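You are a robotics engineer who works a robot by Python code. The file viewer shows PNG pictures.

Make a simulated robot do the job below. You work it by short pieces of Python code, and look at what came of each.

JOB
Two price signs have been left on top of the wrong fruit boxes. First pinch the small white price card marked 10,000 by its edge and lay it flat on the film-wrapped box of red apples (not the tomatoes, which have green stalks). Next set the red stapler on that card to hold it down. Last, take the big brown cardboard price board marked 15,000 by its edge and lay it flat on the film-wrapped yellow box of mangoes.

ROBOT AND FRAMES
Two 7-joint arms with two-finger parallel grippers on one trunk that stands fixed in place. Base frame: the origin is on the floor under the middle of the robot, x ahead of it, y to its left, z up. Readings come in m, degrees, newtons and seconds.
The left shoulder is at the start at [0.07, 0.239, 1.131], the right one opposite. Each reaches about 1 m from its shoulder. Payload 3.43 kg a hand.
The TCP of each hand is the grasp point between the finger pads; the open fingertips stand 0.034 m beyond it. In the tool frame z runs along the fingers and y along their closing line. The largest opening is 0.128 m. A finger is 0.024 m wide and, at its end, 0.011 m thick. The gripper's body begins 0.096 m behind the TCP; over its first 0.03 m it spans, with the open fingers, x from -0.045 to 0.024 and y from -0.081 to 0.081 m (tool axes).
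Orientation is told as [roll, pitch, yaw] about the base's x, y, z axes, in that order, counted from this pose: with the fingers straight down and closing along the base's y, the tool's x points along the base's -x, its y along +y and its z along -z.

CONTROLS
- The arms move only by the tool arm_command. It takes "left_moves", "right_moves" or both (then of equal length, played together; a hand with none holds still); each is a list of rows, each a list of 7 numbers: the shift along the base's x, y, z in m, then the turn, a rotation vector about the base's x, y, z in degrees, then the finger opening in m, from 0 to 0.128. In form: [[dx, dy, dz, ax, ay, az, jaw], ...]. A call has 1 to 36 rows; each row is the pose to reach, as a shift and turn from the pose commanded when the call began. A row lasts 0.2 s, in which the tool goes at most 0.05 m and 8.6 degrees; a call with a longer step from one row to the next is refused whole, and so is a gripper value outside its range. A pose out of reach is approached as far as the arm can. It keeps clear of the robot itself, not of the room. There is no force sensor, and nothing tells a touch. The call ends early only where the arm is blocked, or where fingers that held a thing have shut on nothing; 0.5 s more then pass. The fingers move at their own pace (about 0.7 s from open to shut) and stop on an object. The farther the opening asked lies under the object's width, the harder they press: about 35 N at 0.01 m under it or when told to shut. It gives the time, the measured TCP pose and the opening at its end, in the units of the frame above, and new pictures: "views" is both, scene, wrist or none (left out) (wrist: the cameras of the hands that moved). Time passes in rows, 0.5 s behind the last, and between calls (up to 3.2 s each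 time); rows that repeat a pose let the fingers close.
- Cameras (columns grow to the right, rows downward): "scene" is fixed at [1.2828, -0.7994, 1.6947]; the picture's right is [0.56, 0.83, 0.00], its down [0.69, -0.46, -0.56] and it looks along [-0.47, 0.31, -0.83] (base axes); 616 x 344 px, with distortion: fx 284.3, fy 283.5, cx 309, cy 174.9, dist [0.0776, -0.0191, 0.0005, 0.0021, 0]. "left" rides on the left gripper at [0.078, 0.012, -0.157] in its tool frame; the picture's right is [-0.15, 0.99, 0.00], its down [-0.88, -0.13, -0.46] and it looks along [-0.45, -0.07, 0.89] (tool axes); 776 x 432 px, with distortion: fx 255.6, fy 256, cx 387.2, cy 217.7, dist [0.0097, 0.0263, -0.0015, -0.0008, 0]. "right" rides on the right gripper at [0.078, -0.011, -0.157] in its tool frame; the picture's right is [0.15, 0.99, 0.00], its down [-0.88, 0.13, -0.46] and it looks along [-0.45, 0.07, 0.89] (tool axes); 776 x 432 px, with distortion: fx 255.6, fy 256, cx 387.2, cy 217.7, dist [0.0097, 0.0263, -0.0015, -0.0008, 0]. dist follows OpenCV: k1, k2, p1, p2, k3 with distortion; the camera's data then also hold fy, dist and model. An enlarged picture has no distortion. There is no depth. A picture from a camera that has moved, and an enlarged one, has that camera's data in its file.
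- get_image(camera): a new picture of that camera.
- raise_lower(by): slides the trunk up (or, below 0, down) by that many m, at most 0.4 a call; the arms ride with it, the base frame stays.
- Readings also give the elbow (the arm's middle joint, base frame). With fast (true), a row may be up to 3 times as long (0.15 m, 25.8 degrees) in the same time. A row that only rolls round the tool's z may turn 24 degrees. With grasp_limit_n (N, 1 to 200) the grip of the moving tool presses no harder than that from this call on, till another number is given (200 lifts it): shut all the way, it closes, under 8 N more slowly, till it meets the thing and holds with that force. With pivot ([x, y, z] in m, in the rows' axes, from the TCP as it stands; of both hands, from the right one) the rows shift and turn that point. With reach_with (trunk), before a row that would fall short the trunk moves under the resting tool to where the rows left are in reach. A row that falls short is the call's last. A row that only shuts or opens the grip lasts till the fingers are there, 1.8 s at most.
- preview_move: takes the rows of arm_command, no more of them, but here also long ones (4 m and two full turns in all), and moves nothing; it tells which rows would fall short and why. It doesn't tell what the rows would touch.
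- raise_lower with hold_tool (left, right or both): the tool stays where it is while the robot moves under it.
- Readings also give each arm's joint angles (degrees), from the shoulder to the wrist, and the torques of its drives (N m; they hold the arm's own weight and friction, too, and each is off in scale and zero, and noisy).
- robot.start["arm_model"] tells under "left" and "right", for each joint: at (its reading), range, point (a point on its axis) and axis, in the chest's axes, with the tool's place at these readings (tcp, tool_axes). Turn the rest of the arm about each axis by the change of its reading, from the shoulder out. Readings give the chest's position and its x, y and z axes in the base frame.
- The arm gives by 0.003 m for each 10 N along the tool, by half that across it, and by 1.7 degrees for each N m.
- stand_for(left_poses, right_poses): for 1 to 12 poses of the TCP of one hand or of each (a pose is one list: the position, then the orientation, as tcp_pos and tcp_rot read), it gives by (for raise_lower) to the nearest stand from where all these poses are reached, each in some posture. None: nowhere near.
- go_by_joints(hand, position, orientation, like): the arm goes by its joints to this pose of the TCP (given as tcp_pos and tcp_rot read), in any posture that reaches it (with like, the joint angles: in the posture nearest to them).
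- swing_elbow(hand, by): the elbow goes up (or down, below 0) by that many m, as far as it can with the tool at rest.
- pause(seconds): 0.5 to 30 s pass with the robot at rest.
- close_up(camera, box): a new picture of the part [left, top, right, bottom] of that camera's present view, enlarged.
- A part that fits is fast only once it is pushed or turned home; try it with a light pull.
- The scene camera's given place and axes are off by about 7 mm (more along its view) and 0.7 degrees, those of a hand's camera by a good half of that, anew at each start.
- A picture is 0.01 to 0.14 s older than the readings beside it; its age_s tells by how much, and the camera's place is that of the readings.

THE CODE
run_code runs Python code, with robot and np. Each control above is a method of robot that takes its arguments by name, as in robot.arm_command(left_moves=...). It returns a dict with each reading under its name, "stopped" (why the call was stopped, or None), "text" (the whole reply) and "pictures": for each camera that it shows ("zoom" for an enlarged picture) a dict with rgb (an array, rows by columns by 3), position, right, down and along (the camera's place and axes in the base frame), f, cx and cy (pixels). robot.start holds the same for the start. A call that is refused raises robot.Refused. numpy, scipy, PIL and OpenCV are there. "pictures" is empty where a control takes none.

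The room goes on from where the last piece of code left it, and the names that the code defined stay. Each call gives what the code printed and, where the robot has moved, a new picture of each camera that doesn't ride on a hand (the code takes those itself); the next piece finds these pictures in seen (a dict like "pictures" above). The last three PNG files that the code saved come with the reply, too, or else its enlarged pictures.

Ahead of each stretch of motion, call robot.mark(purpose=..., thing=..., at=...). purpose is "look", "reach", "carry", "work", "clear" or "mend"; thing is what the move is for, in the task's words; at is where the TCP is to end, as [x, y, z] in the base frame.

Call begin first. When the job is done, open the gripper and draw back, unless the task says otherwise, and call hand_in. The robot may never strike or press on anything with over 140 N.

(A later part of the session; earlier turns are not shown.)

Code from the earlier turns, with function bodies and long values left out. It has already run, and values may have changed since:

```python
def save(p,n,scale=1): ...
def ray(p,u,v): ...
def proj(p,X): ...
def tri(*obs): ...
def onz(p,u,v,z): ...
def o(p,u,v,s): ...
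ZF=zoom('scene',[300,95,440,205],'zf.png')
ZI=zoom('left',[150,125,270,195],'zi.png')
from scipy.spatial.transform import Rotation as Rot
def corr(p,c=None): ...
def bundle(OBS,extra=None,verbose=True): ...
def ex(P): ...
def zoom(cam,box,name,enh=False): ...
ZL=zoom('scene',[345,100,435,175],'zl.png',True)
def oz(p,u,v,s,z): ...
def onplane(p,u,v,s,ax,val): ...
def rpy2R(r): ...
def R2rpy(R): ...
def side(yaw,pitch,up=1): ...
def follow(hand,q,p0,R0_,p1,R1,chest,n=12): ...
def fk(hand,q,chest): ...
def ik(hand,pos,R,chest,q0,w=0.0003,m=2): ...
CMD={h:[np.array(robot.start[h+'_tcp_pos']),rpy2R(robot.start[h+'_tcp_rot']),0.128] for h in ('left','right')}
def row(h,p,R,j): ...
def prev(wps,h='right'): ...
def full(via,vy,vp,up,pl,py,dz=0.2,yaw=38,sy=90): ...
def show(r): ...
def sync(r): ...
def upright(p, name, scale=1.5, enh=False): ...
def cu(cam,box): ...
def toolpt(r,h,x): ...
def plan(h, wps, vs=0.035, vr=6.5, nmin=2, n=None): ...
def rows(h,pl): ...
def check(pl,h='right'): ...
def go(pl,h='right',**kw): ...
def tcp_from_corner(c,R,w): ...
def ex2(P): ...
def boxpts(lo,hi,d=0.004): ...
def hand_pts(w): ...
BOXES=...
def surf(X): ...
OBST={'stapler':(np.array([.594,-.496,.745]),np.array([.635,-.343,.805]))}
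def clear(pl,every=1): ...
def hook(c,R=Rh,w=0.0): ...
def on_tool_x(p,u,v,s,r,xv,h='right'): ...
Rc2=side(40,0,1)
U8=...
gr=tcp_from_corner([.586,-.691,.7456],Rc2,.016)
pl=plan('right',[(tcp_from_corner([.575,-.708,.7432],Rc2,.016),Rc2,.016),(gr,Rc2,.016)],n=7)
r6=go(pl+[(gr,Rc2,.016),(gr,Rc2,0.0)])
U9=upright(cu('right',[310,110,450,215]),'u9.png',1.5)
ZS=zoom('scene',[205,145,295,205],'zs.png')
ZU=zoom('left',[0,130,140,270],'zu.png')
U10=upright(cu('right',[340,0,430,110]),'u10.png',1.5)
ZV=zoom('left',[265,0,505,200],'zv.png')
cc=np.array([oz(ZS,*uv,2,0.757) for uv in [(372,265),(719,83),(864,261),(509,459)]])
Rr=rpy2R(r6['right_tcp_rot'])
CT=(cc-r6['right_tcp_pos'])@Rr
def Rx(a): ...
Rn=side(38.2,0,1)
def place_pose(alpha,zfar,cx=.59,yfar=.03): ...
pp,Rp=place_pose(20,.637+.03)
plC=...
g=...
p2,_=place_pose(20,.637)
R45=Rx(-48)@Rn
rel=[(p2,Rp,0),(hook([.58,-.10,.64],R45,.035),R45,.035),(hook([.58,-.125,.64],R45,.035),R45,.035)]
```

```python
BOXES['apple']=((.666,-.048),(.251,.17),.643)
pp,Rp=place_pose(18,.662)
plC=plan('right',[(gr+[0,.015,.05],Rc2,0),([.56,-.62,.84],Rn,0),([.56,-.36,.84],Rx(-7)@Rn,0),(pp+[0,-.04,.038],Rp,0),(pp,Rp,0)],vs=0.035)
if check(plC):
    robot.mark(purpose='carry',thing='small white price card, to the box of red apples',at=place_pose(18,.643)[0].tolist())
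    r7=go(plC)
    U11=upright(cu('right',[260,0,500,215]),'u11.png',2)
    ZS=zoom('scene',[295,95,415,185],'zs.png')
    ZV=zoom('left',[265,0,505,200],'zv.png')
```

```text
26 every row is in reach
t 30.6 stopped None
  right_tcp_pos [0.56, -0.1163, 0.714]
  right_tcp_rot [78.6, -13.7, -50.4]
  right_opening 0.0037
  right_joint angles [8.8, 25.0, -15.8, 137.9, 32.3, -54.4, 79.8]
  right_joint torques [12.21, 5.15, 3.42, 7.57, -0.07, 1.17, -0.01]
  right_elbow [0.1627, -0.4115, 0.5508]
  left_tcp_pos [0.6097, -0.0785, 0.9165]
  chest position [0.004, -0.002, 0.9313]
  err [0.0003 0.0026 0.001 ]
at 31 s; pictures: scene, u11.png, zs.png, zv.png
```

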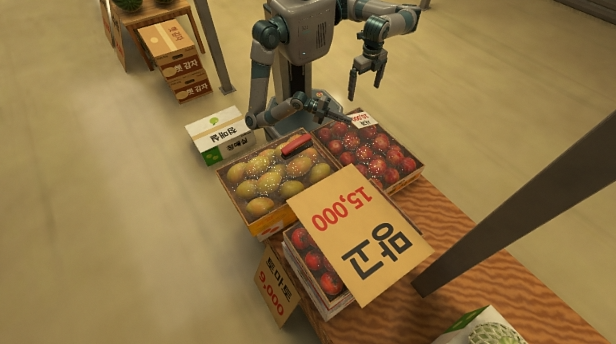

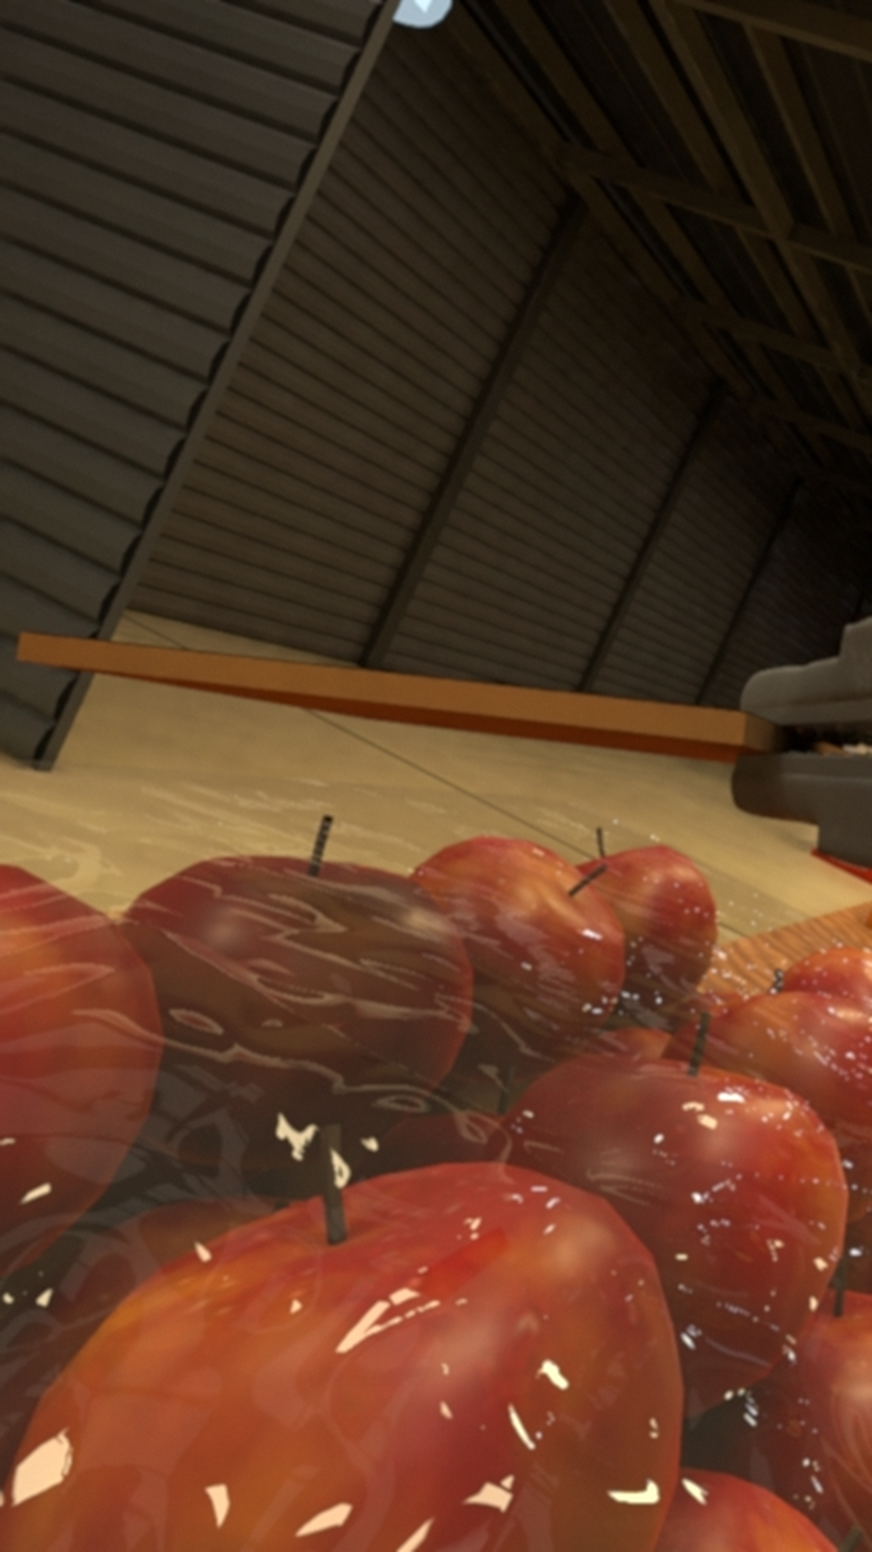

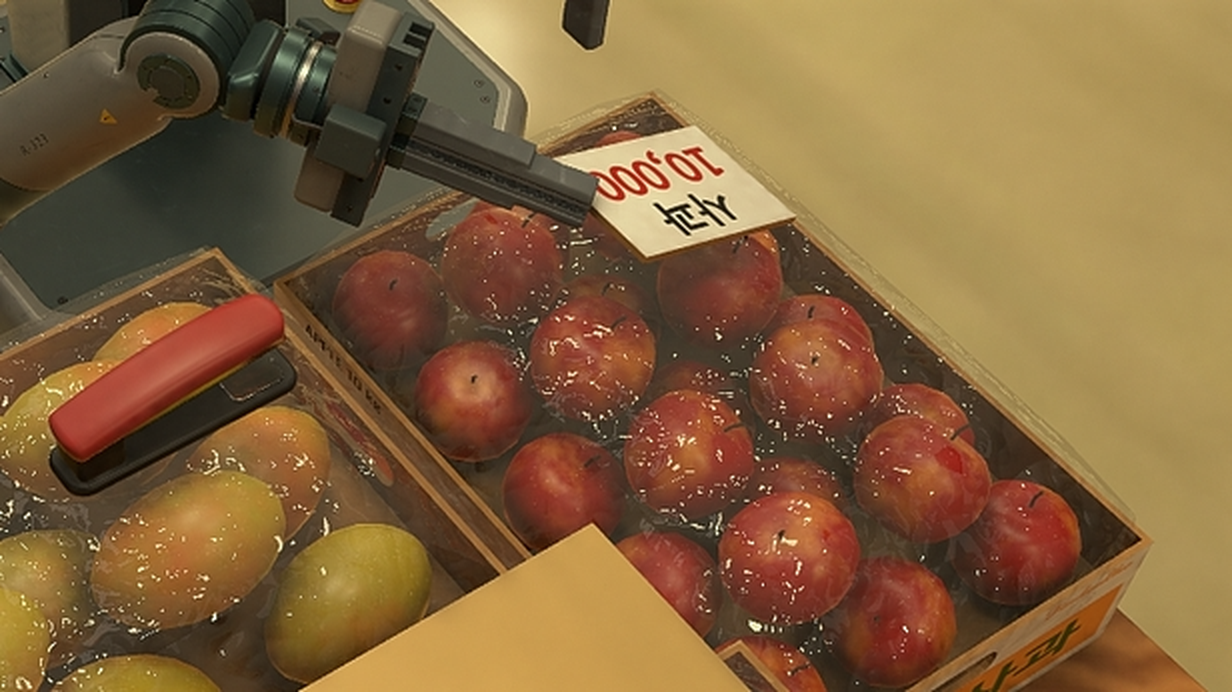

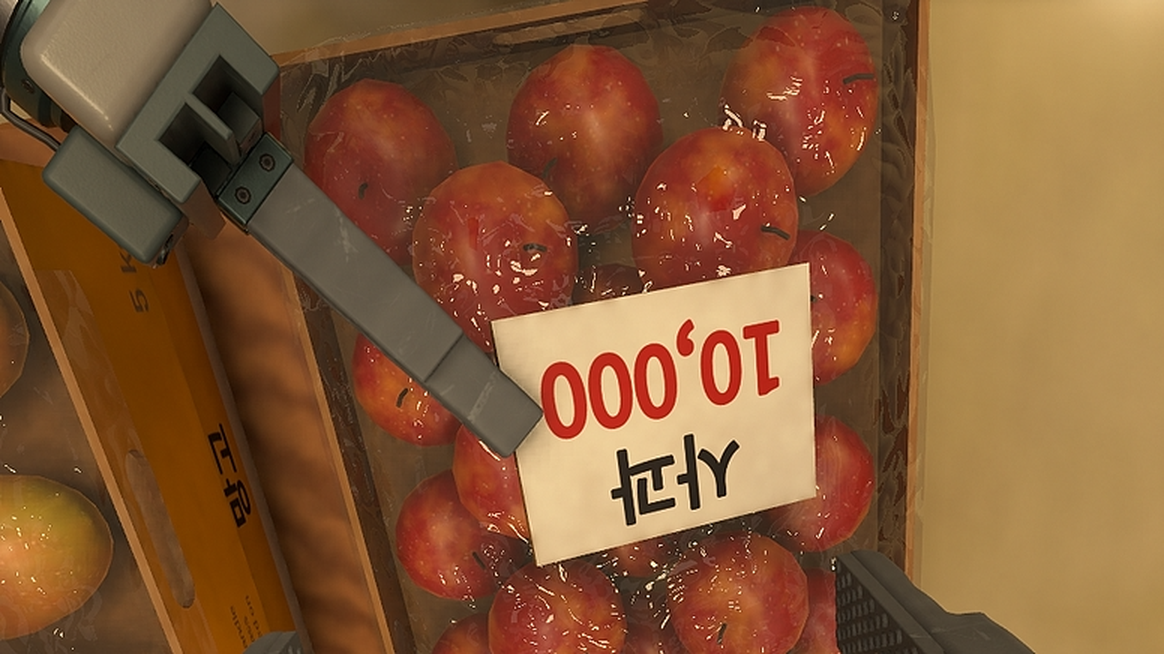

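```python
p=cu('right',[310,20,400,120]);U12=upright(p,'u12.png',2,True)
p=cu('right',[300,100,390,200]);U13=upright(p,'u13.png',2,True)
print(corr(U12)['position'])
print('far corner',tri(o(corr(U11),22,632,2),o(corr(ZV),808,263,1.5),o(corr(ZS),696,125,2)))
print('stalks',tri(o(corr(U11),332,1125,2),o(corr(ZV),545,247,1.5),o(corr(ZS),534,214,2)),tri(o(corr(U11),329,816,2),o(corr(ZS),745,236,2)),tri(o(corr(U11),704,1014,2),o(corr(ZS),626,318,2)))
```

```text
[ 0.3793 -0.1571  0.7151]
far corner (array([0.5406, 0.0351, 0.6676]), [0.0009209074796459043, 0.0016496318906768183, 0.0019051264413923988])
stalks (array([ 0.5178, -0.0774,  0.6318]), [0.0008951775342153541, 0.0014024814711597498, 0.0009564108678677262]) (array([0.6196, 0.0176, 0.64  ]), [0.0011268496785936302, 0.0011268496785934597]) (array([ 0.6296, -0.0912,  0.6378]), [0.0011717824325583137, 0.001171782432558239])
at 31 s; pictures: u12.png, u13.png
```

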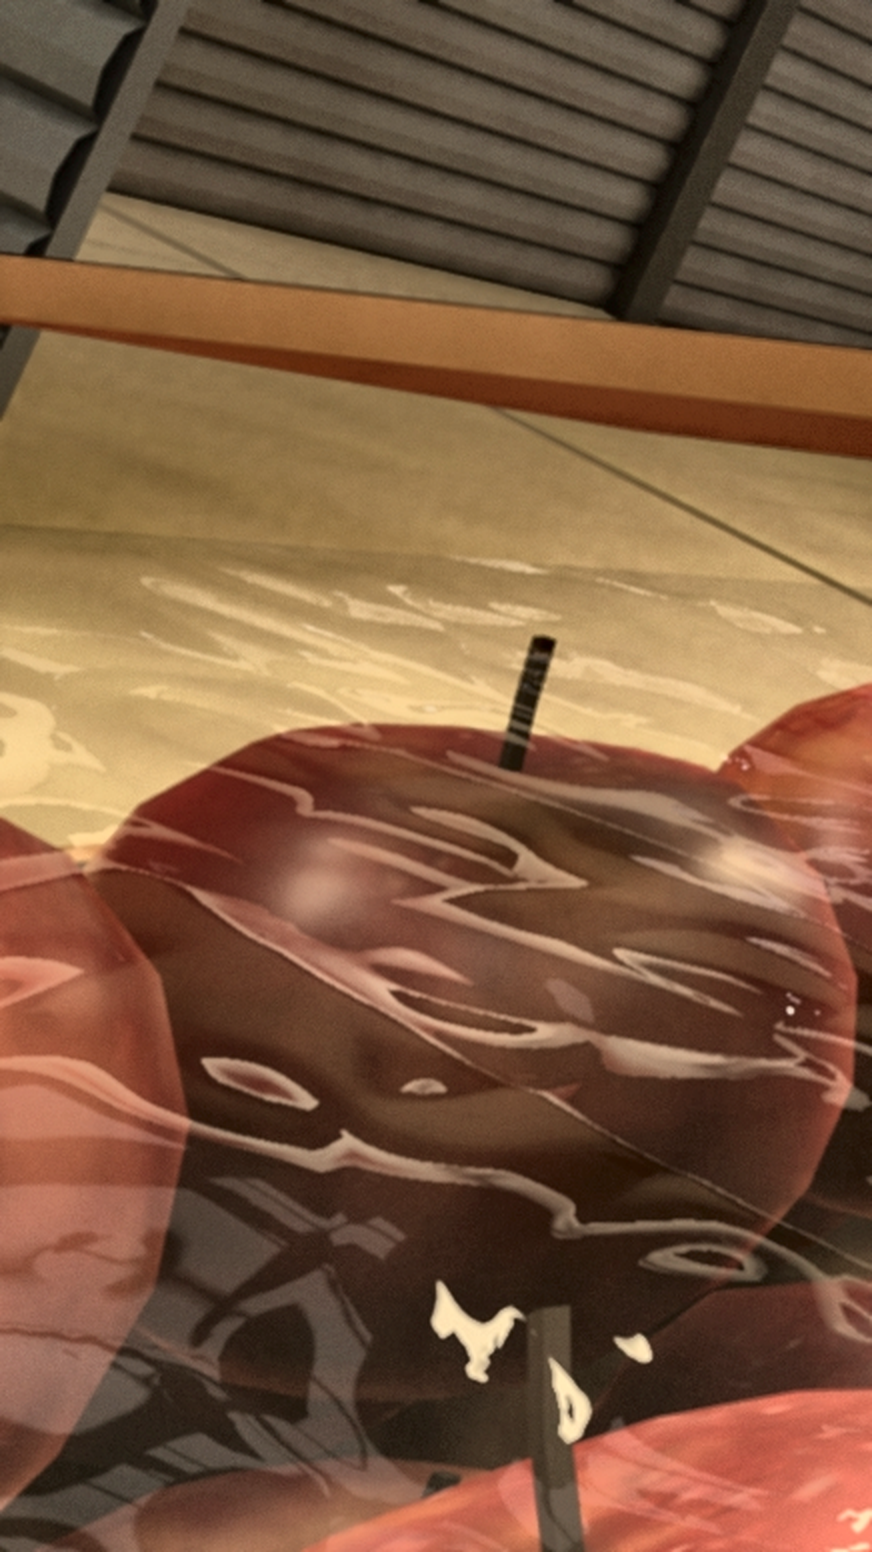

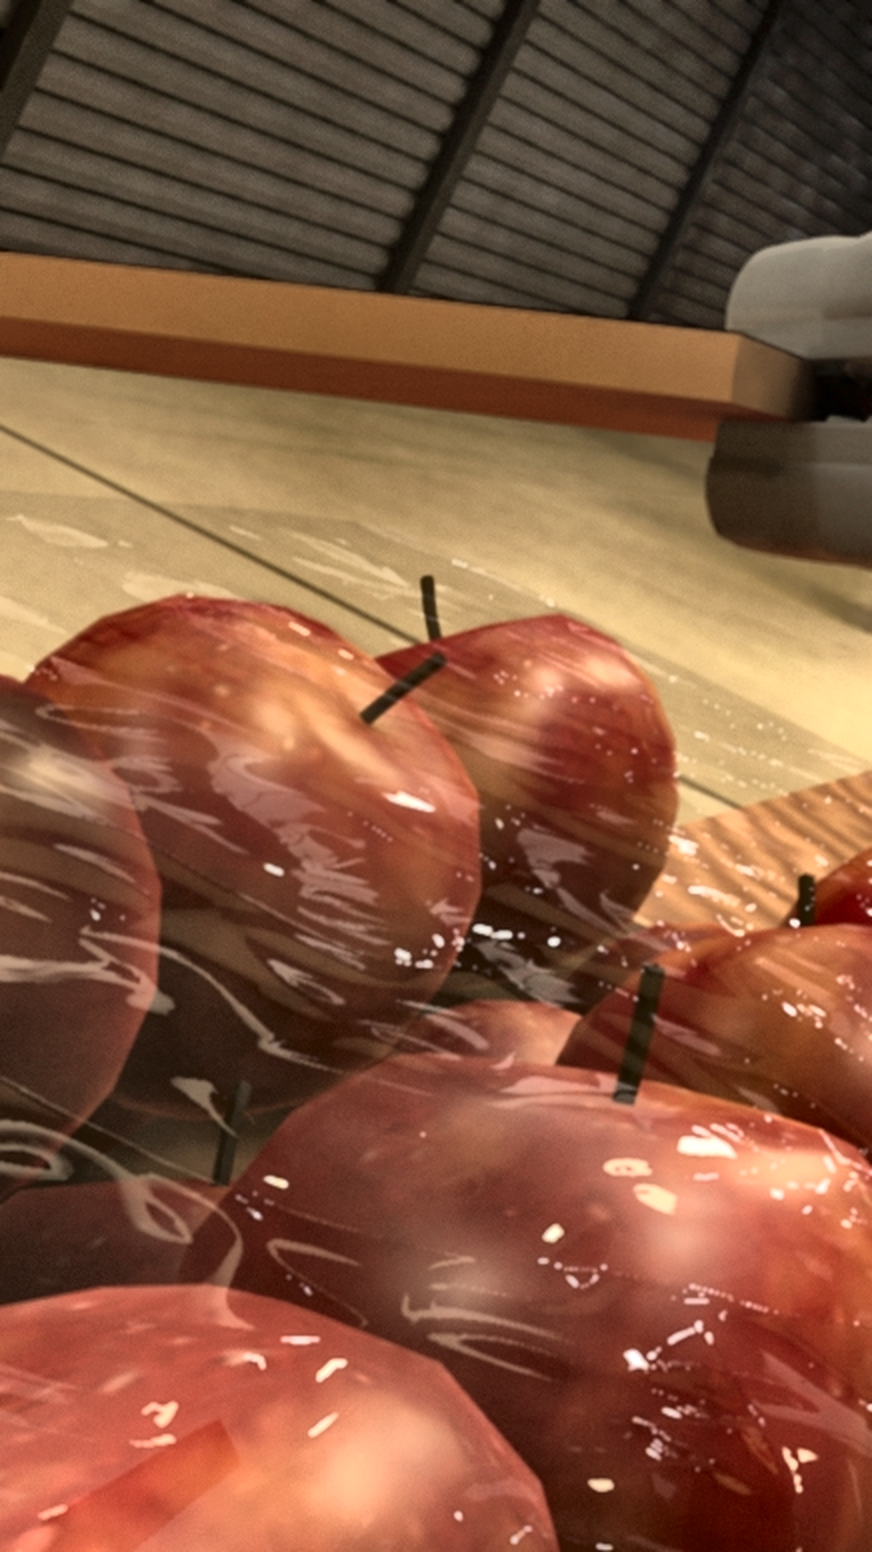

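```python
for p,uv in [(U12,(2,524)),(U12,(436,555)),(U12,(800,580)),(U13,(350,521))]: print(uv,[onplane(p,*uv,2,1,y) for y in (0.04,0.06,0.08)])
for uv in [(470,565),(650,655),(860,757)]: print(uv,[onplane(U13,*uv,2,0,x) for x in (0.80,0.82,0.85)])
for uv in [(450,140),(590,262),(720,378),(850,500)]: print('scene',[oz(ZL,*uv,2,z) for z in (0.559,0.60,0.625,0.64)])
```

```text
(2, 524) [array([0.5688, 0.04  , 0.64  ]), array([0.588 , 0.06  , 0.6323]), array([0.6072, 0.08  , 0.6247])]
(436, 555) [array([0.626 , 0.04  , 0.6401]), array([0.6511, 0.06  , 0.6325]), array([0.6761, 0.08  , 0.6249])]
(800, 580) [array([0.7016, 0.04  , 0.6404]), array([0.7343, 0.06  , 0.6329]), array([0.767 , 0.08  , 0.6253])]
(350, 521) [array([0.7836, 0.04  , 0.639 ]), array([0.8246, 0.06  , 0.6313]), array([0.8657, 0.08  , 0.6236])]
(470, 565) [array([0.8   , 0.0205, 0.6389]), array([0.82  , 0.029 , 0.6353]), array([0.85  , 0.0417, 0.6299])]
(650, 655) [array([ 0.8   , -0.0214,  0.6391]), array([ 0.82  , -0.015 ,  0.6354]), array([ 0.85  , -0.0053,  0.63  ])]
(860, 757) [array([ 0.8   , -0.0682,  0.6397]), array([ 0.82  , -0.0639,  0.6362]), array([ 0.85  , -0.0576,  0.6308])]
scene [array([0.5065, 0.1344, 0.559 ]), array([0.5346, 0.1005, 0.6   ]), array([0.5517, 0.0799, 0.625 ]), array([0.562 , 0.0675, 0.64  ])]
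scene [array([0.6289, 0.1358, 0.559 ]), array([0.6526, 0.1019, 0.6   ]), array([0.667 , 0.0812, 0.625 ]), array([0.6757, 0.0689, 0.64  ])]
scene [array([0.7365, 0.1356, 0.559 ]), array([0.7563, 0.1017, 0.6   ]), array([0.7684, 0.0811, 0.625 ]), array([0.7756, 0.0687, 0.64  ])]
scene [array([0.8403, 0.1324, 0.559 ]), array([0.8564, 0.0986, 0.6   ]), array([0.8662, 0.078 , 0.625 ]), array([0.872 , 0.0657, 0.64  ])]
at 31 s; pictures: none, as the robot has not moved
```

```python
BOXES['apple']=((.666,-.048),(.251,.17),.635)
p2,Rp=place_pose(18,.6365,yfar=.026)
a=plan('right',[(p2,Rp,0)],n=4)+[(p2,Rp,0),(p2,Rp,.028)]
c0=p2+Rp@np.array([.012,-.025,.034]);print('outer corner after opening',c0)
R45=Rx(-46)@Rn
keep=CMD['right'];CMD['right']=list(a[-1])
b=plan('right',[(hook([.579,c0[1]-.004,.6405],R45,.028),R45,.028)],n=7)
CMD['right']=list(b[-1])
c=plan('right',[(hook([.579,c0[1]-.014,.639],R45,.028),R45,.028),(hook([.579,c0[1]-.045,.640],Rx(-50)@Rn,.028),Rx(-50)@Rn,.028)],n=5)
CMD['right']=keep
pl=a+b+c;clear(pl)
if check(pl):
    r8=go(a[:-1])
    robot.mark(purpose='clear',thing='small white price card',at=pl[-1][0].tolist())
    r8=go(a[-1:]+b+c)
    U11=upright(cu('right',[260,0,500,215]),'u11.png',1.5)
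    ZS=zoom('scene',[295,95,415,185],'zs.png')
    ZV=zoom('left',[265,0,505,200],'zv.png')
```

```text
outer corner after opening [ 0.579  -0.1017  0.6543]
0 [ 0.56  -0.12   0.708] finger 0.0536 body 0.035 {'stapler': 0.152, 'lefthand': 0.129}
1 [ 0.56  -0.121  0.7  ] finger 0.0454 body 0.026 {'stapler': 0.152, 'lefthand': 0.135}
2 [ 0.56  -0.122  0.692] finger 0.0372 body 0.018 {'stapler': 0.153, 'lefthand': 0.141}
3 [ 0.56  -0.123  0.688] finger 0.0327 body 0.014 {'stapler': 0.154, 'lefthand': 0.144}
4 [ 0.56  -0.123  0.688] finger 0.0327 body 0.014 {'stapler': 0.154, 'lefthand': 0.144}
5 [ 0.56  -0.123  0.688] finger 0.0193 body 0.014 {'stapler': 0.154, 'lefthand': 0.144}
6 [ 0.56  -0.122  0.687] finger 0.0183 body 0.015 {'stapler': 0.154, 'lefthand': 0.143}
7 [ 0.56  -0.12   0.686] finger 0.0155 body 0.02 {'stapler': 0.155, 'lefthand': 0.141}
8 [ 0.56  -0.117  0.684] finger 0.0126 body 0.025 {'stapler': 0.158, 'lefthand': 0.139}
9 [ 0.56  -0.115  0.683] finger 0.0101 body 0.03 {'stapler': 0.162, 'lefthand': 0.138}
10 [ 0.56  -0.112  0.682] finger 0.0078 body 0.035 {'stapler': 0.166, 'lefthand': 0.137}
11 [ 0.56 -0.11  0.68] finger 0.0061 body 0.039 {'stapler': 0.172, 'lefthand': 0.138}
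12 [ 0.56  -0.109  0.68 ] finger 0.0055 body 0.041 {'stapler': 0.172, 'lefthand': 0.138}
13 [ 0.56  -0.113  0.679] finger 0.0046 body 0.043 {'stapler': 0.169, 'lefthand': 0.138}
14 [ 0.56  -0.123  0.678] finger 0.004 body 0.05 {'stapler': 0.162, 'lefthand': 0.139}
15 [ 0.56  -0.133  0.678] finger 0.0041 body 0.06 {'stapler': 0.154, 'lefthand': 0.139}
16 [ 0.56  -0.143  0.679] finger 0.0046 body 0.071 {'stapler': 0.146, 'lefthand': 0.138}
17 [ 0.56  -0.147  0.679] finger 0.005 body 0.076 {'stapler': 0.143, 'lefthand': 0.138}
18 every row is in reach
t 31.9 stopped None
  right_tcp_pos [0.5585, -0.1205, 0.6888]
  right_tcp_rot [79.1, -13.7, -50.5]
  right_opening 0.0037
  right_joint angles [5.4, 25.8, -15.9, 135.5, 32.8, -48.9, 77.2]
  right_joint torques [10.54, 4.94, 3.41, 7.18, -0.04, 0.87, -0.22]
  right_elbow [0.1369, -0.4167, 0.5444]
  left_tcp_pos [0.6096, -0.0784, 0.9166]
  chest position [0.0038, -0.002, 0.9313]
  err [-0.0012  0.0024  0.0013]
t 35.2 stopped None
  right_tcp_pos [0.5584, -0.1451, 0.6782]
  right_tcp_rot [53.8, -36.9, -39.4]
  right_opening 0.0274
  right_joint angles [17.2, 30.5, -24.8, 140.6, 22.3, -76.3, 69.9]
  right_joint torques [14.01, 5.67, 4.4, 6.67, -0.37, 0.92, -0.08]
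  right_elbow [0.2101, -0.4442, 0.5821]
  left_tcp_pos [0.6097, -0.0785, 0.9165]
  chest position [0.0041, -0.0021, 0.9313]
  err [-0.0013  0.002  -0.0012]
at 35 s; pictures: scene, u11.png, zs.png, zv.png
```

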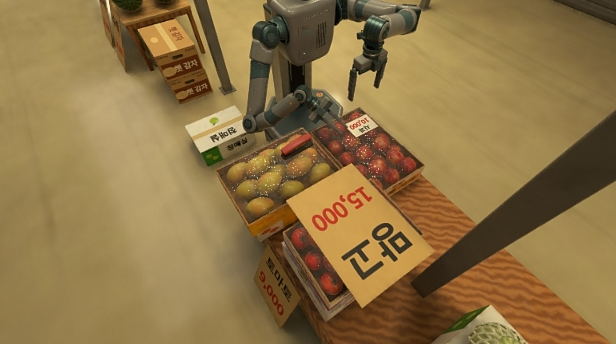

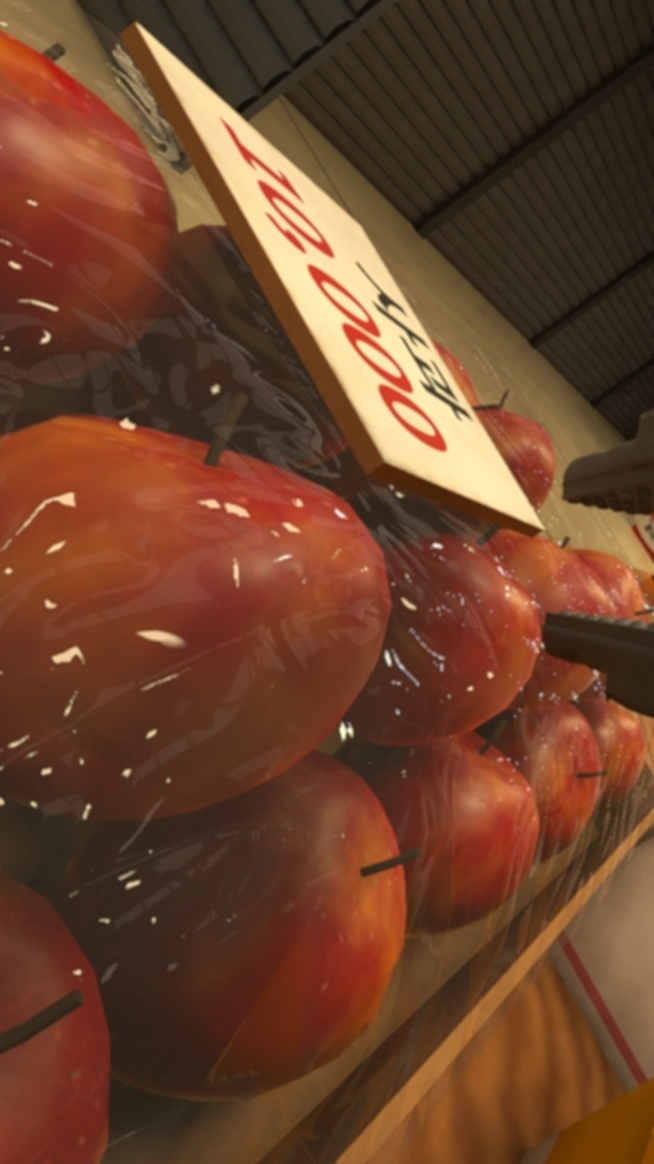

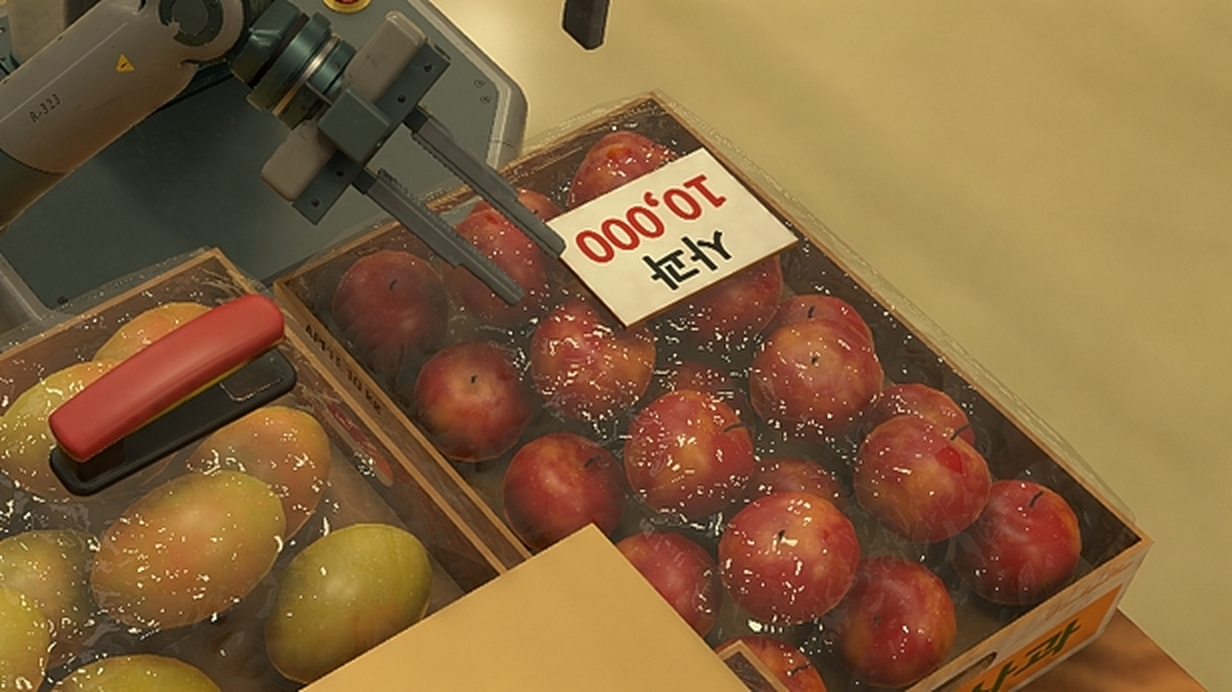

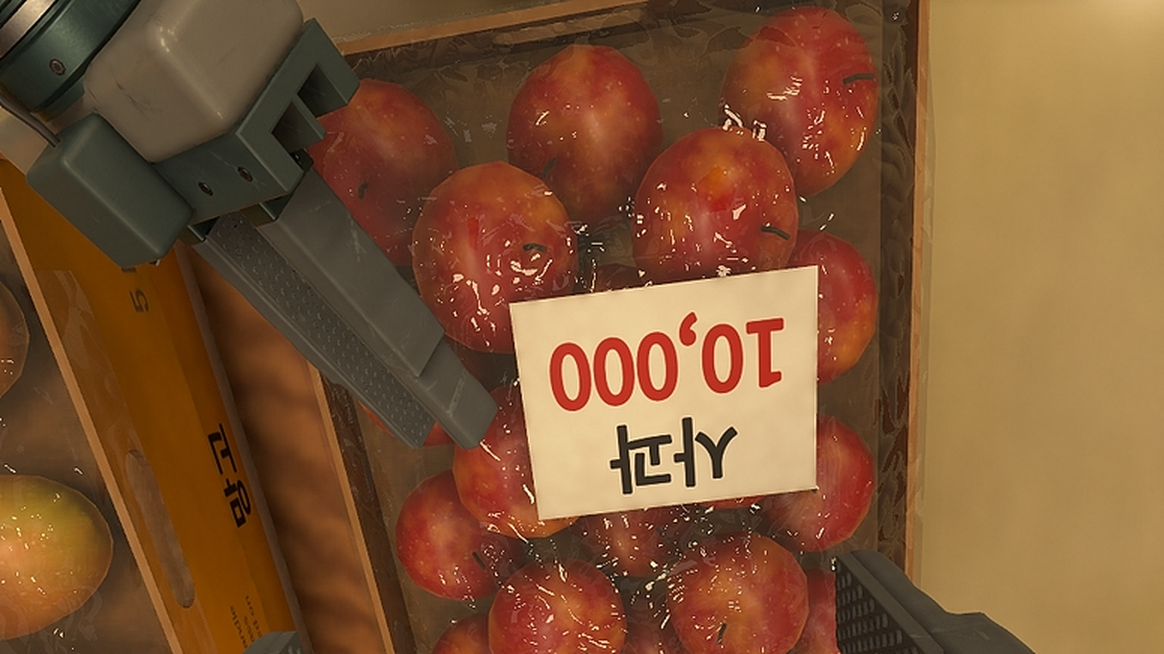

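```python
CC=[]
for a,b,c in [((546,221),(509,303),(383,463)),((705,146),(817,265),(134,22)),((798,239),(817,487),(362,224)),((626,326),(539,520),(543,528))]:
    X,e=tri(o(corr(ZS),*a,2),o(corr(ZV),*b,1.5),o(corr(U11),*c,1.5));CC.append(X);print(X,np.round(e,4))
CC=np.array(CC);cen=CC.mean(0);ax=(CC[1]+CC[2]-CC[0]-CC[3]);cyaw=np.degrees(np.arctan2(ax[1],ax[0]))-90;print(cen,cyaw)
print('arm',[oz(ZI,*uv,1.5,z) for uv,z in [((520,272),.790),((560,455),.796),((230,318),.778),((290,476),.784)]])
def ST(yaw,pitch=90): return side(yaw,pitch,1)
for dz in (0.18,0.22,0.26):
  for sp in (90,80):
    D=np.array([0,0,-dz]);Rs=Rx(90-sp and -(90-sp))@ST(0)
    w=[([.6155,-.423,.87],Rs),([.6155,-.423,.785],Rs),([.6155,-.423,.83],Rs),([.60,-.2,.82],Rs),([.59,-.05,.75],Rs),([.59,-.05,.68],Rs),([.59,-.05,.78],Rs),([.62,-.25,.86],side(0,70,1)),
       ([.75,-.45,.83],side(0,15,1)),([.84,-.45,.8],side(0,15,1)),([.84,-.45,.86],side(0,5,1)),([.43,-.52,.83],side(0,0,1)),([.43,-.52,.75],side(0,0,1)),([.35,-.52,.75],side(0,0,1))]
    print(dz,sp,prev([(np.array(p)+D,R) for p,R in w]))
```

```text
[ 0.539  -0.0936  0.6461] [0.0074 0.0038 0.0048]
[0.5427 0.0454 0.6439] [0.0027 0.0022 0.0012]
[0.6427 0.0412 0.6447] [0.0011 0.0016 0.0013]
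[ 0.6381 -0.0999  0.6443] [0.0013 0.0009 0.001 ]
[ 0.5906 -0.0267  0.6447] -1.6934020195568138
arm [array([ 0.5967, -0.4129,  0.79  ]), array([ 0.633 , -0.4179,  0.796 ]), array([ 0.5986, -0.4856,  0.778 ]), array([ 0.6315, -0.4855,  0.784 ])]
0.18 90 right hand would fall short: row 5, 6, 7, 8 (row 5: the arm would meet the other arm; short by 0.164 m and 0.0 degrees; another posture of the arm reaches the last pose; with reach_with the robot looks for a place from which the rows are in reach)
0.18 80 right hand would fall short: row 4, 5, 6, 7, 8 (row 4: the arm would meet the other arm; short by 0.04 m and 0.0 degrees; another posture of the arm reaches the last pose; with reach_with the robot looks for a place from which the rows are in reach)
0.22 90 every row is in reach
0.22 80 every row is in reach
0.26 90 every row is in reach
0.26 80 every row is in reach
at 35 s; pictures: scene
```

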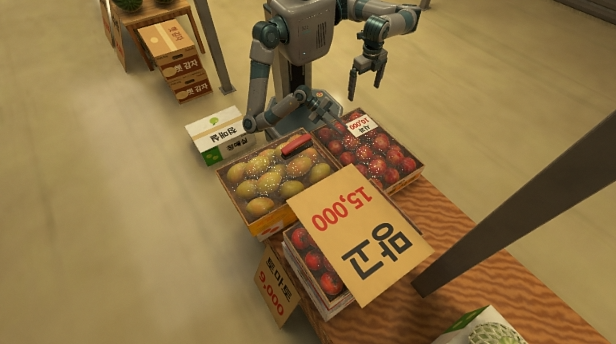

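```python
robot.mark(purpose='clear',thing='small white price card',at=[.56,-.146,.928])
r=robot.raise_lower(by=0.25);show(r)
CMD['right'][0]=CMD['right'][0]+[0,0,.25];CMD['left'][0]=CMD['left'][0]+[0,0,.25]
OBST['lefthand']=(np.array([.595,-.16,1.13]),np.array([.625,.01,1.45]))
Rs=ST(0)
pl=plan('right',[([.6,-.33,.905],Rx(-12)@Rs,.075),([.615,-.425,.865],Rs,.075)])
clear(pl,3)
if check(pl):
    robot.mark(purpose='reach',thing='red stapler',at=[.615,-.425,.785])
    r9=go(pl)
    W1=zoom('right',[230,30,550,290],'w1.png')
    ZS=zoom('scene',[255,105,345,170],'zs.png')
```

```text
t 38.7 stopped None
  right_tcp_pos [0.5594, -0.1447, 0.9277]
  right_tcp_rot [53.6, -36.8, -39.5]
  right_opening 0.0274
  right_joint angles [17.3, 30.8, -25.0, 140.7, 22.2, -76.3, 70.3]
  right_joint torques [13.95, 4.79, 4.41, 6.68, -0.36, 0.91, -0.12]
  right_elbow [0.209, -0.4494, 0.8282]
  left_tcp_pos [0.6088, -0.0761, 1.1671]
  chest position [0.0037, -0.0013, 1.1808]
0 [ 0.56  -0.147  0.929] finger 0.2433 body 0.326 {'stapler': 0.179, 'lefthand': 0.137}
3 [ 0.562 -0.151  0.929] finger 0.2433 body 0.329 {'stapler': 0.178, 'lefthand': 0.123}
6 [ 0.568 -0.172  0.927] finger 0.2528 body 0.345 {'stapler': 0.154, 'lefthand': 0.095}
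9 [ 0.577 -0.211  0.923] finger 0.2828 body 0.372 {'stapler': 0.123, 'lefthand': 0.069}
12 [ 0.587 -0.261  0.916] finger 0.1827 body 0.306 {'stapler': 0.095, 'lefthand': 0.045}
15 [ 0.598 -0.319  0.907] finger 0.1388 body 0.266 {'stapler': 0.073, 'lefthand': 0.055}
18 [ 0.61  -0.392  0.88 ] finger 0.0998 body 0.226 {'stapler': 0.042, 'lefthand': 0.14}
21 [ 0.615 -0.425  0.865] finger 0.0855 body 0.209 {'stapler': 0.031, 'lefthand': 0.183}
22 every row is in reach
t 43.5 stopped None
  right_tcp_pos [0.6145, -0.4239, 0.8652]
  right_tcp_rot [0.0, 0.1, -90.0]
  right_opening 0.0753
  right_joint angles [64.9, 56.5, -64.3, 93.7, 76.6, -94.9, 123.6]
  right_joint torques [22.14, 6.34, 9.1, 3.26, 0.0, 0.22, -0.13]
  right_elbow [0.3099, -0.5796, 1.0829]
  left_tcp_pos [0.6096, -0.0778, 1.1677]
  chest position [0.0058, -0.0029, 1.1804]
  err [-0.0005  0.0011  0.0002]
at 43 s; pictures: scene, w1.png, zs.png
```

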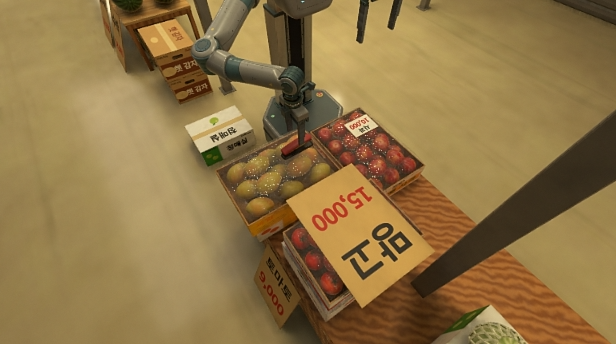

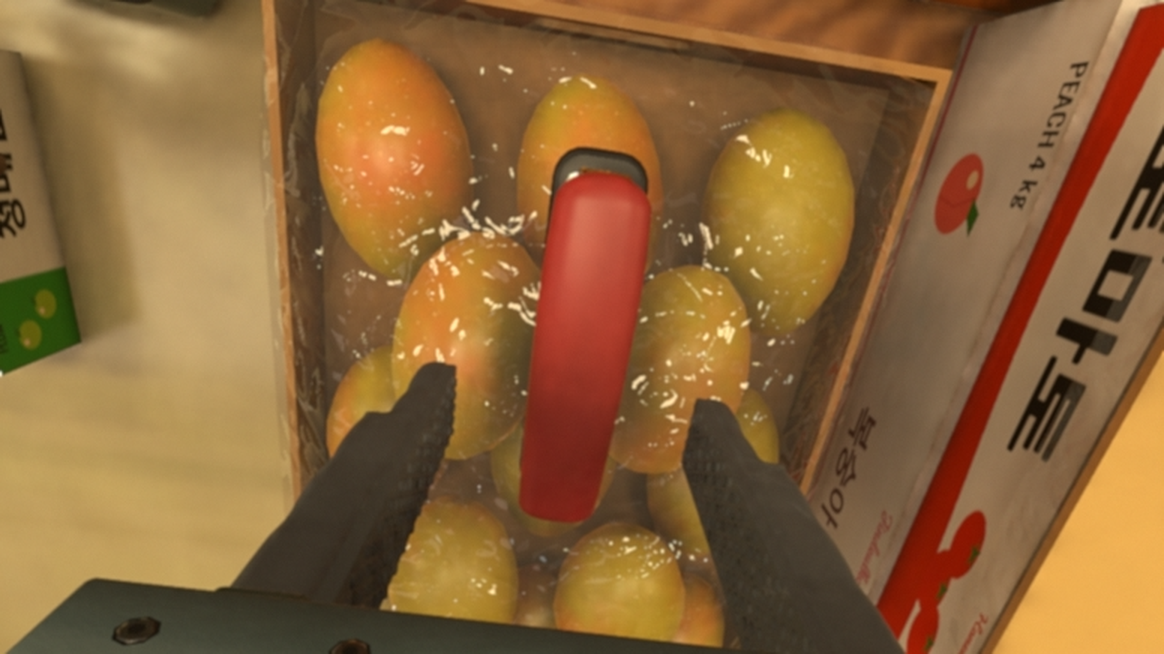

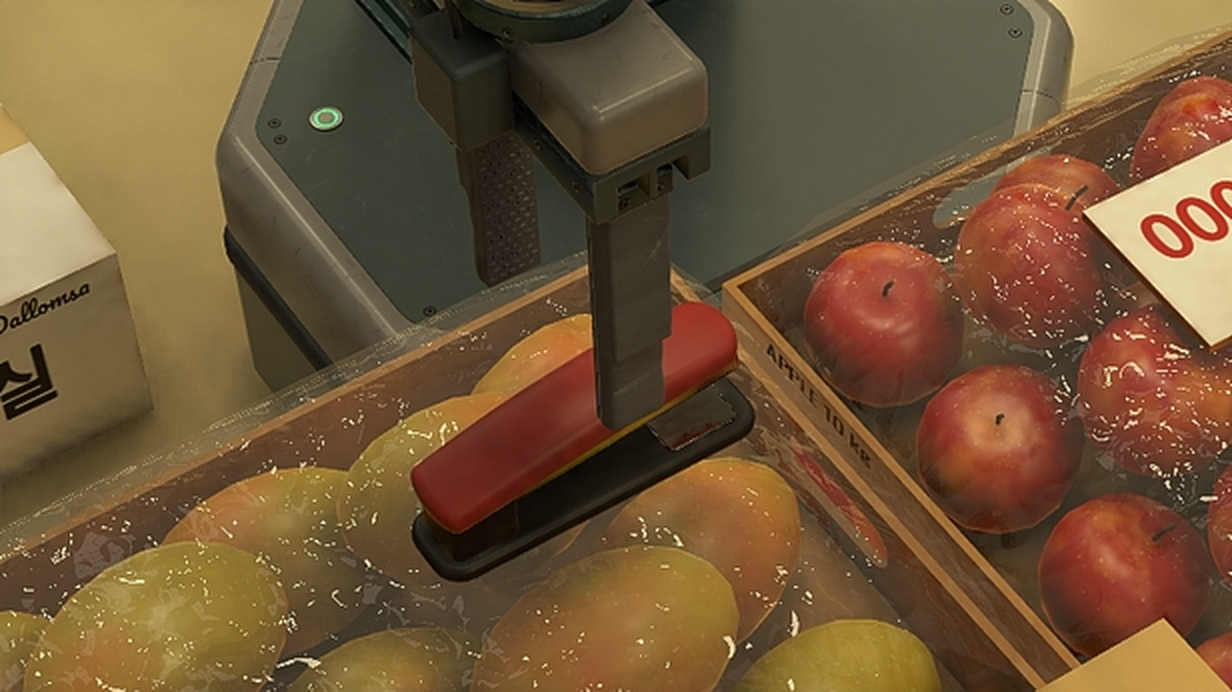

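```python
e=np.array([oz(W1,*uv,1.5,z) for uv,z in [((535,320),.792),((635,334),.792),((520,495),.778),((598,500),.778),((553,180),.75),((648,185),.75)]]);print(e)
sx=e[:,0].mean();print(sx,oz(W1,600,149,1.5,.75),oz(W1,556,521,1.5,.78))
gs=np.array([sx,-.423,.7828])
assert abs(sx-.615)<.004
pl=plan('right',[(gs,Rs,.065)],n=6)
r10=go(pl+[(gs,Rs,.065),(gs,Rs,0.0)])
W1=zoom('right',[230,0,550,290],'w1.png')
ZS=zoom('scene',[255,100,395,190],'zs.png')
```

```text
[[ 0.5964 -0.4059  0.792 ]
 [ 0.6338 -0.4058  0.792 ]
 [ 0.5987 -0.4878  0.778 ]
 [ 0.6333 -0.4854  0.778 ]
 [ 0.596  -0.3606  0.75  ]
 [ 0.6334 -0.357   0.75  ]]
0.6152721367214723 [ 0.6126 -0.3471  0.75  ] [ 0.6161 -0.4977  0.78  ]
t 46.0 stopped None
  right_tcp_pos [0.6152, -0.4208, 0.7813]
  right_tcp_rot [0.0, 0.2, -90.0]
  right_opening 0.0375
  right_joint angles [57.9, 54.4, -65.6, 89.8, 72.0, -87.3, 122.0]
  right_joint torques [21.8, 7.16, 8.28, 2.85, -0.22, 0.08, -0.08]
  right_elbow [0.3081, -0.5725, 1.0481]
  left_tcp_pos [0.6092, -0.0777, 1.1679]
  chest position [0.0054, -0.0027, 1.1804]
  err [-0.0001  0.0022 -0.0015]
at 46 s; pictures: scene, w1.png, zs.png
```

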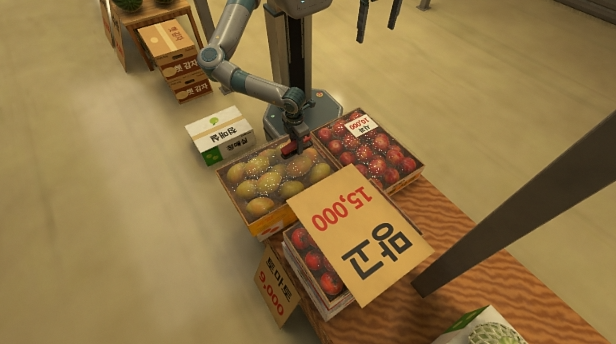

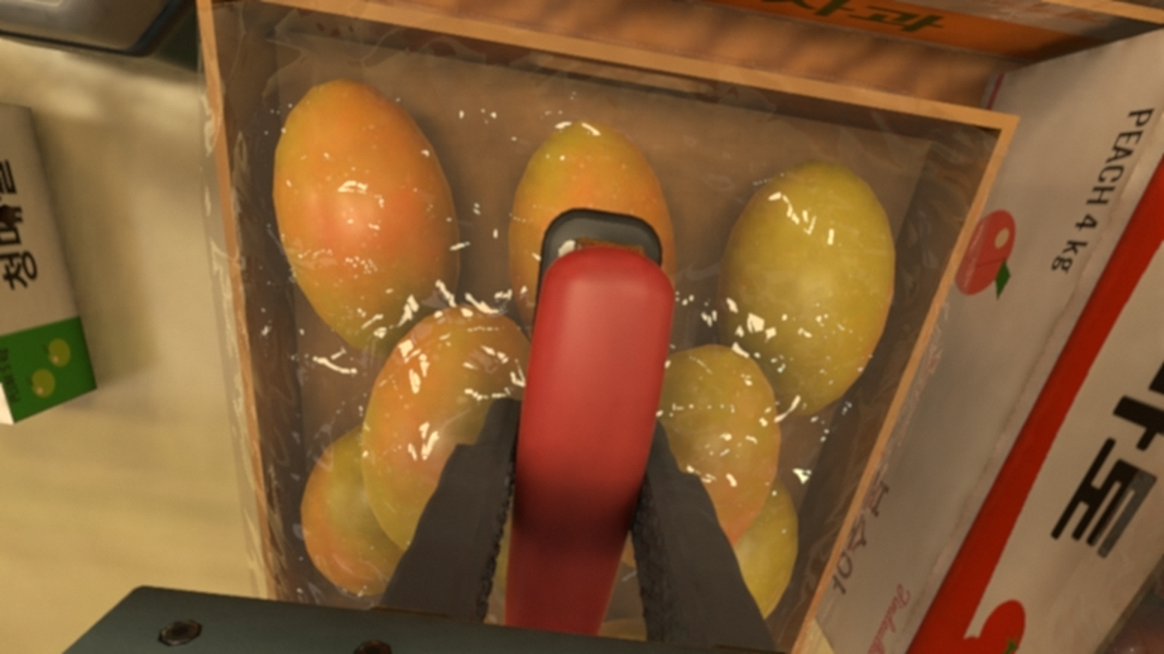

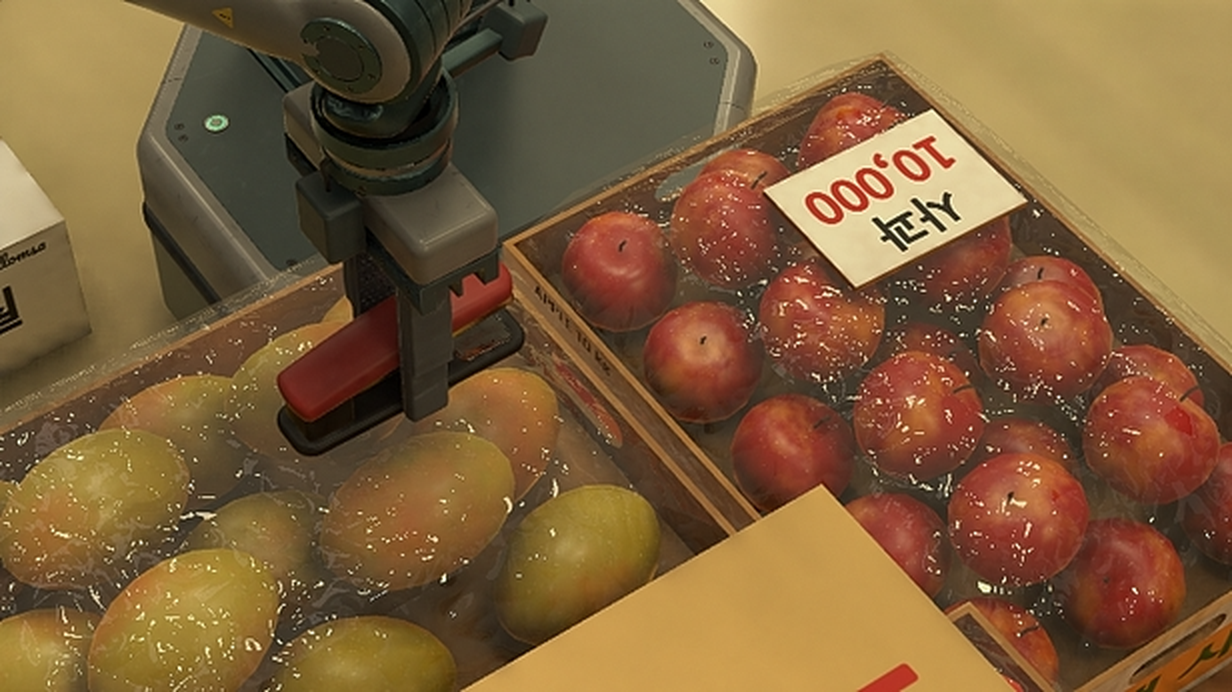

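```python
cc=np.array([oz(ZS,*uv,2,0.6445) for uv in [(763,190),(931,110),(1027,202),(855,286)]]);print(cc,cc.mean(0))
Rs2=ST(-2);ps=np.array([.598,-.030,.6803])
pl=plan('right',[(gs+[0,.004,.032],Rs,0),([.612,-.36,.825],Rs,0),([.605,-.22,.81],Rs,0),([.599,-.06,.74],Rs2,0),(ps+[0,0,.014],Rs2,0)],vs=0.033)
clear(pl,2)
if check(pl+[(ps,Rs2,0)]):
    robot.mark(purpose='carry',thing='red stapler, onto the price card',at=ps.tolist())
    r11=go(pl)
    W1=zoom('right',[230,0,550,290],'w1.png')
    ZS=zoom('scene',[320,90,400,150],'zs.png')
```

```text
[[ 0.5385 -0.0948  0.6445]
 [ 0.5438  0.0447  0.6445]
 [ 0.6442  0.0413  0.6445]
 [ 0.6376 -0.098   0.6445]] [ 0.591  -0.0267  0.6445]
0 [ 0.615 -0.423  0.788] finger 0.0081 body 0.132 {'stapler': 0.0, 'lefthand': 0.227}
2 [ 0.615 -0.419  0.815] finger 0.0357 body 0.16 {'stapler': 0.0, 'lefthand': 0.205}
4 [ 0.612 -0.361  0.825] finger 0.0467 body 0.169 {'stapler': 0.0, 'lefthand': 0.157}
6 [ 0.609 -0.299  0.821] finger 0.0665 body 0.174 {'stapler': 0.032, 'lefthand': 0.098}
8 [ 0.606 -0.237  0.813] finger 0.3788 body 0.318 {'stapler': 0.094, 'lefthand': 0.049}
10 [ 0.603 -0.176  0.799] finger 0.1335 body 0.261 {'stapler': 0.148, 'lefthand': 0.051}
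12 [ 0.601 -0.115  0.775] finger 0.1062 body 0.23 {'stapler': 0.192, 'lefthand': 0.075}
14 [ 0.599 -0.063  0.743] finger 0.0739 body 0.198 {'stapler': 0.235, 'lefthand': 0.107}
16 [ 0.598 -0.037  0.708] finger 0.0394 body 0.163 {'stapler': 0.259, 'lefthand': 0.142}
18 [ 0.598 -0.03   0.694] finger 0.0253 body 0.149 {'stapler': 0.266, 'lefthand': 0.156}
20 every row is in reach
t 50.3 stopped None
  right_tcp_pos [0.5981, -0.027, 0.693]
  right_tcp_rot [-0.1, 0.2, -92.0]
  right_opening 0.0375
  right_joint angles [56.1, 15.0, -76.2, 83.6, 57.0, -89.7, 156.6]
  right_joint torques [26.98, -2.73, 7.89, 5.97, -0.16, 0.19, -0.04]
  right_elbow [0.4224, -0.3207, 0.9521]
  left_tcp_pos [0.6094, -0.0773, 1.1678]
  chest position [0.0056, -0.0018, 1.1815]
  err [ 0.0001  0.003  -0.0013]
at 50 s; pictures: scene, w1.png, zs.png
```

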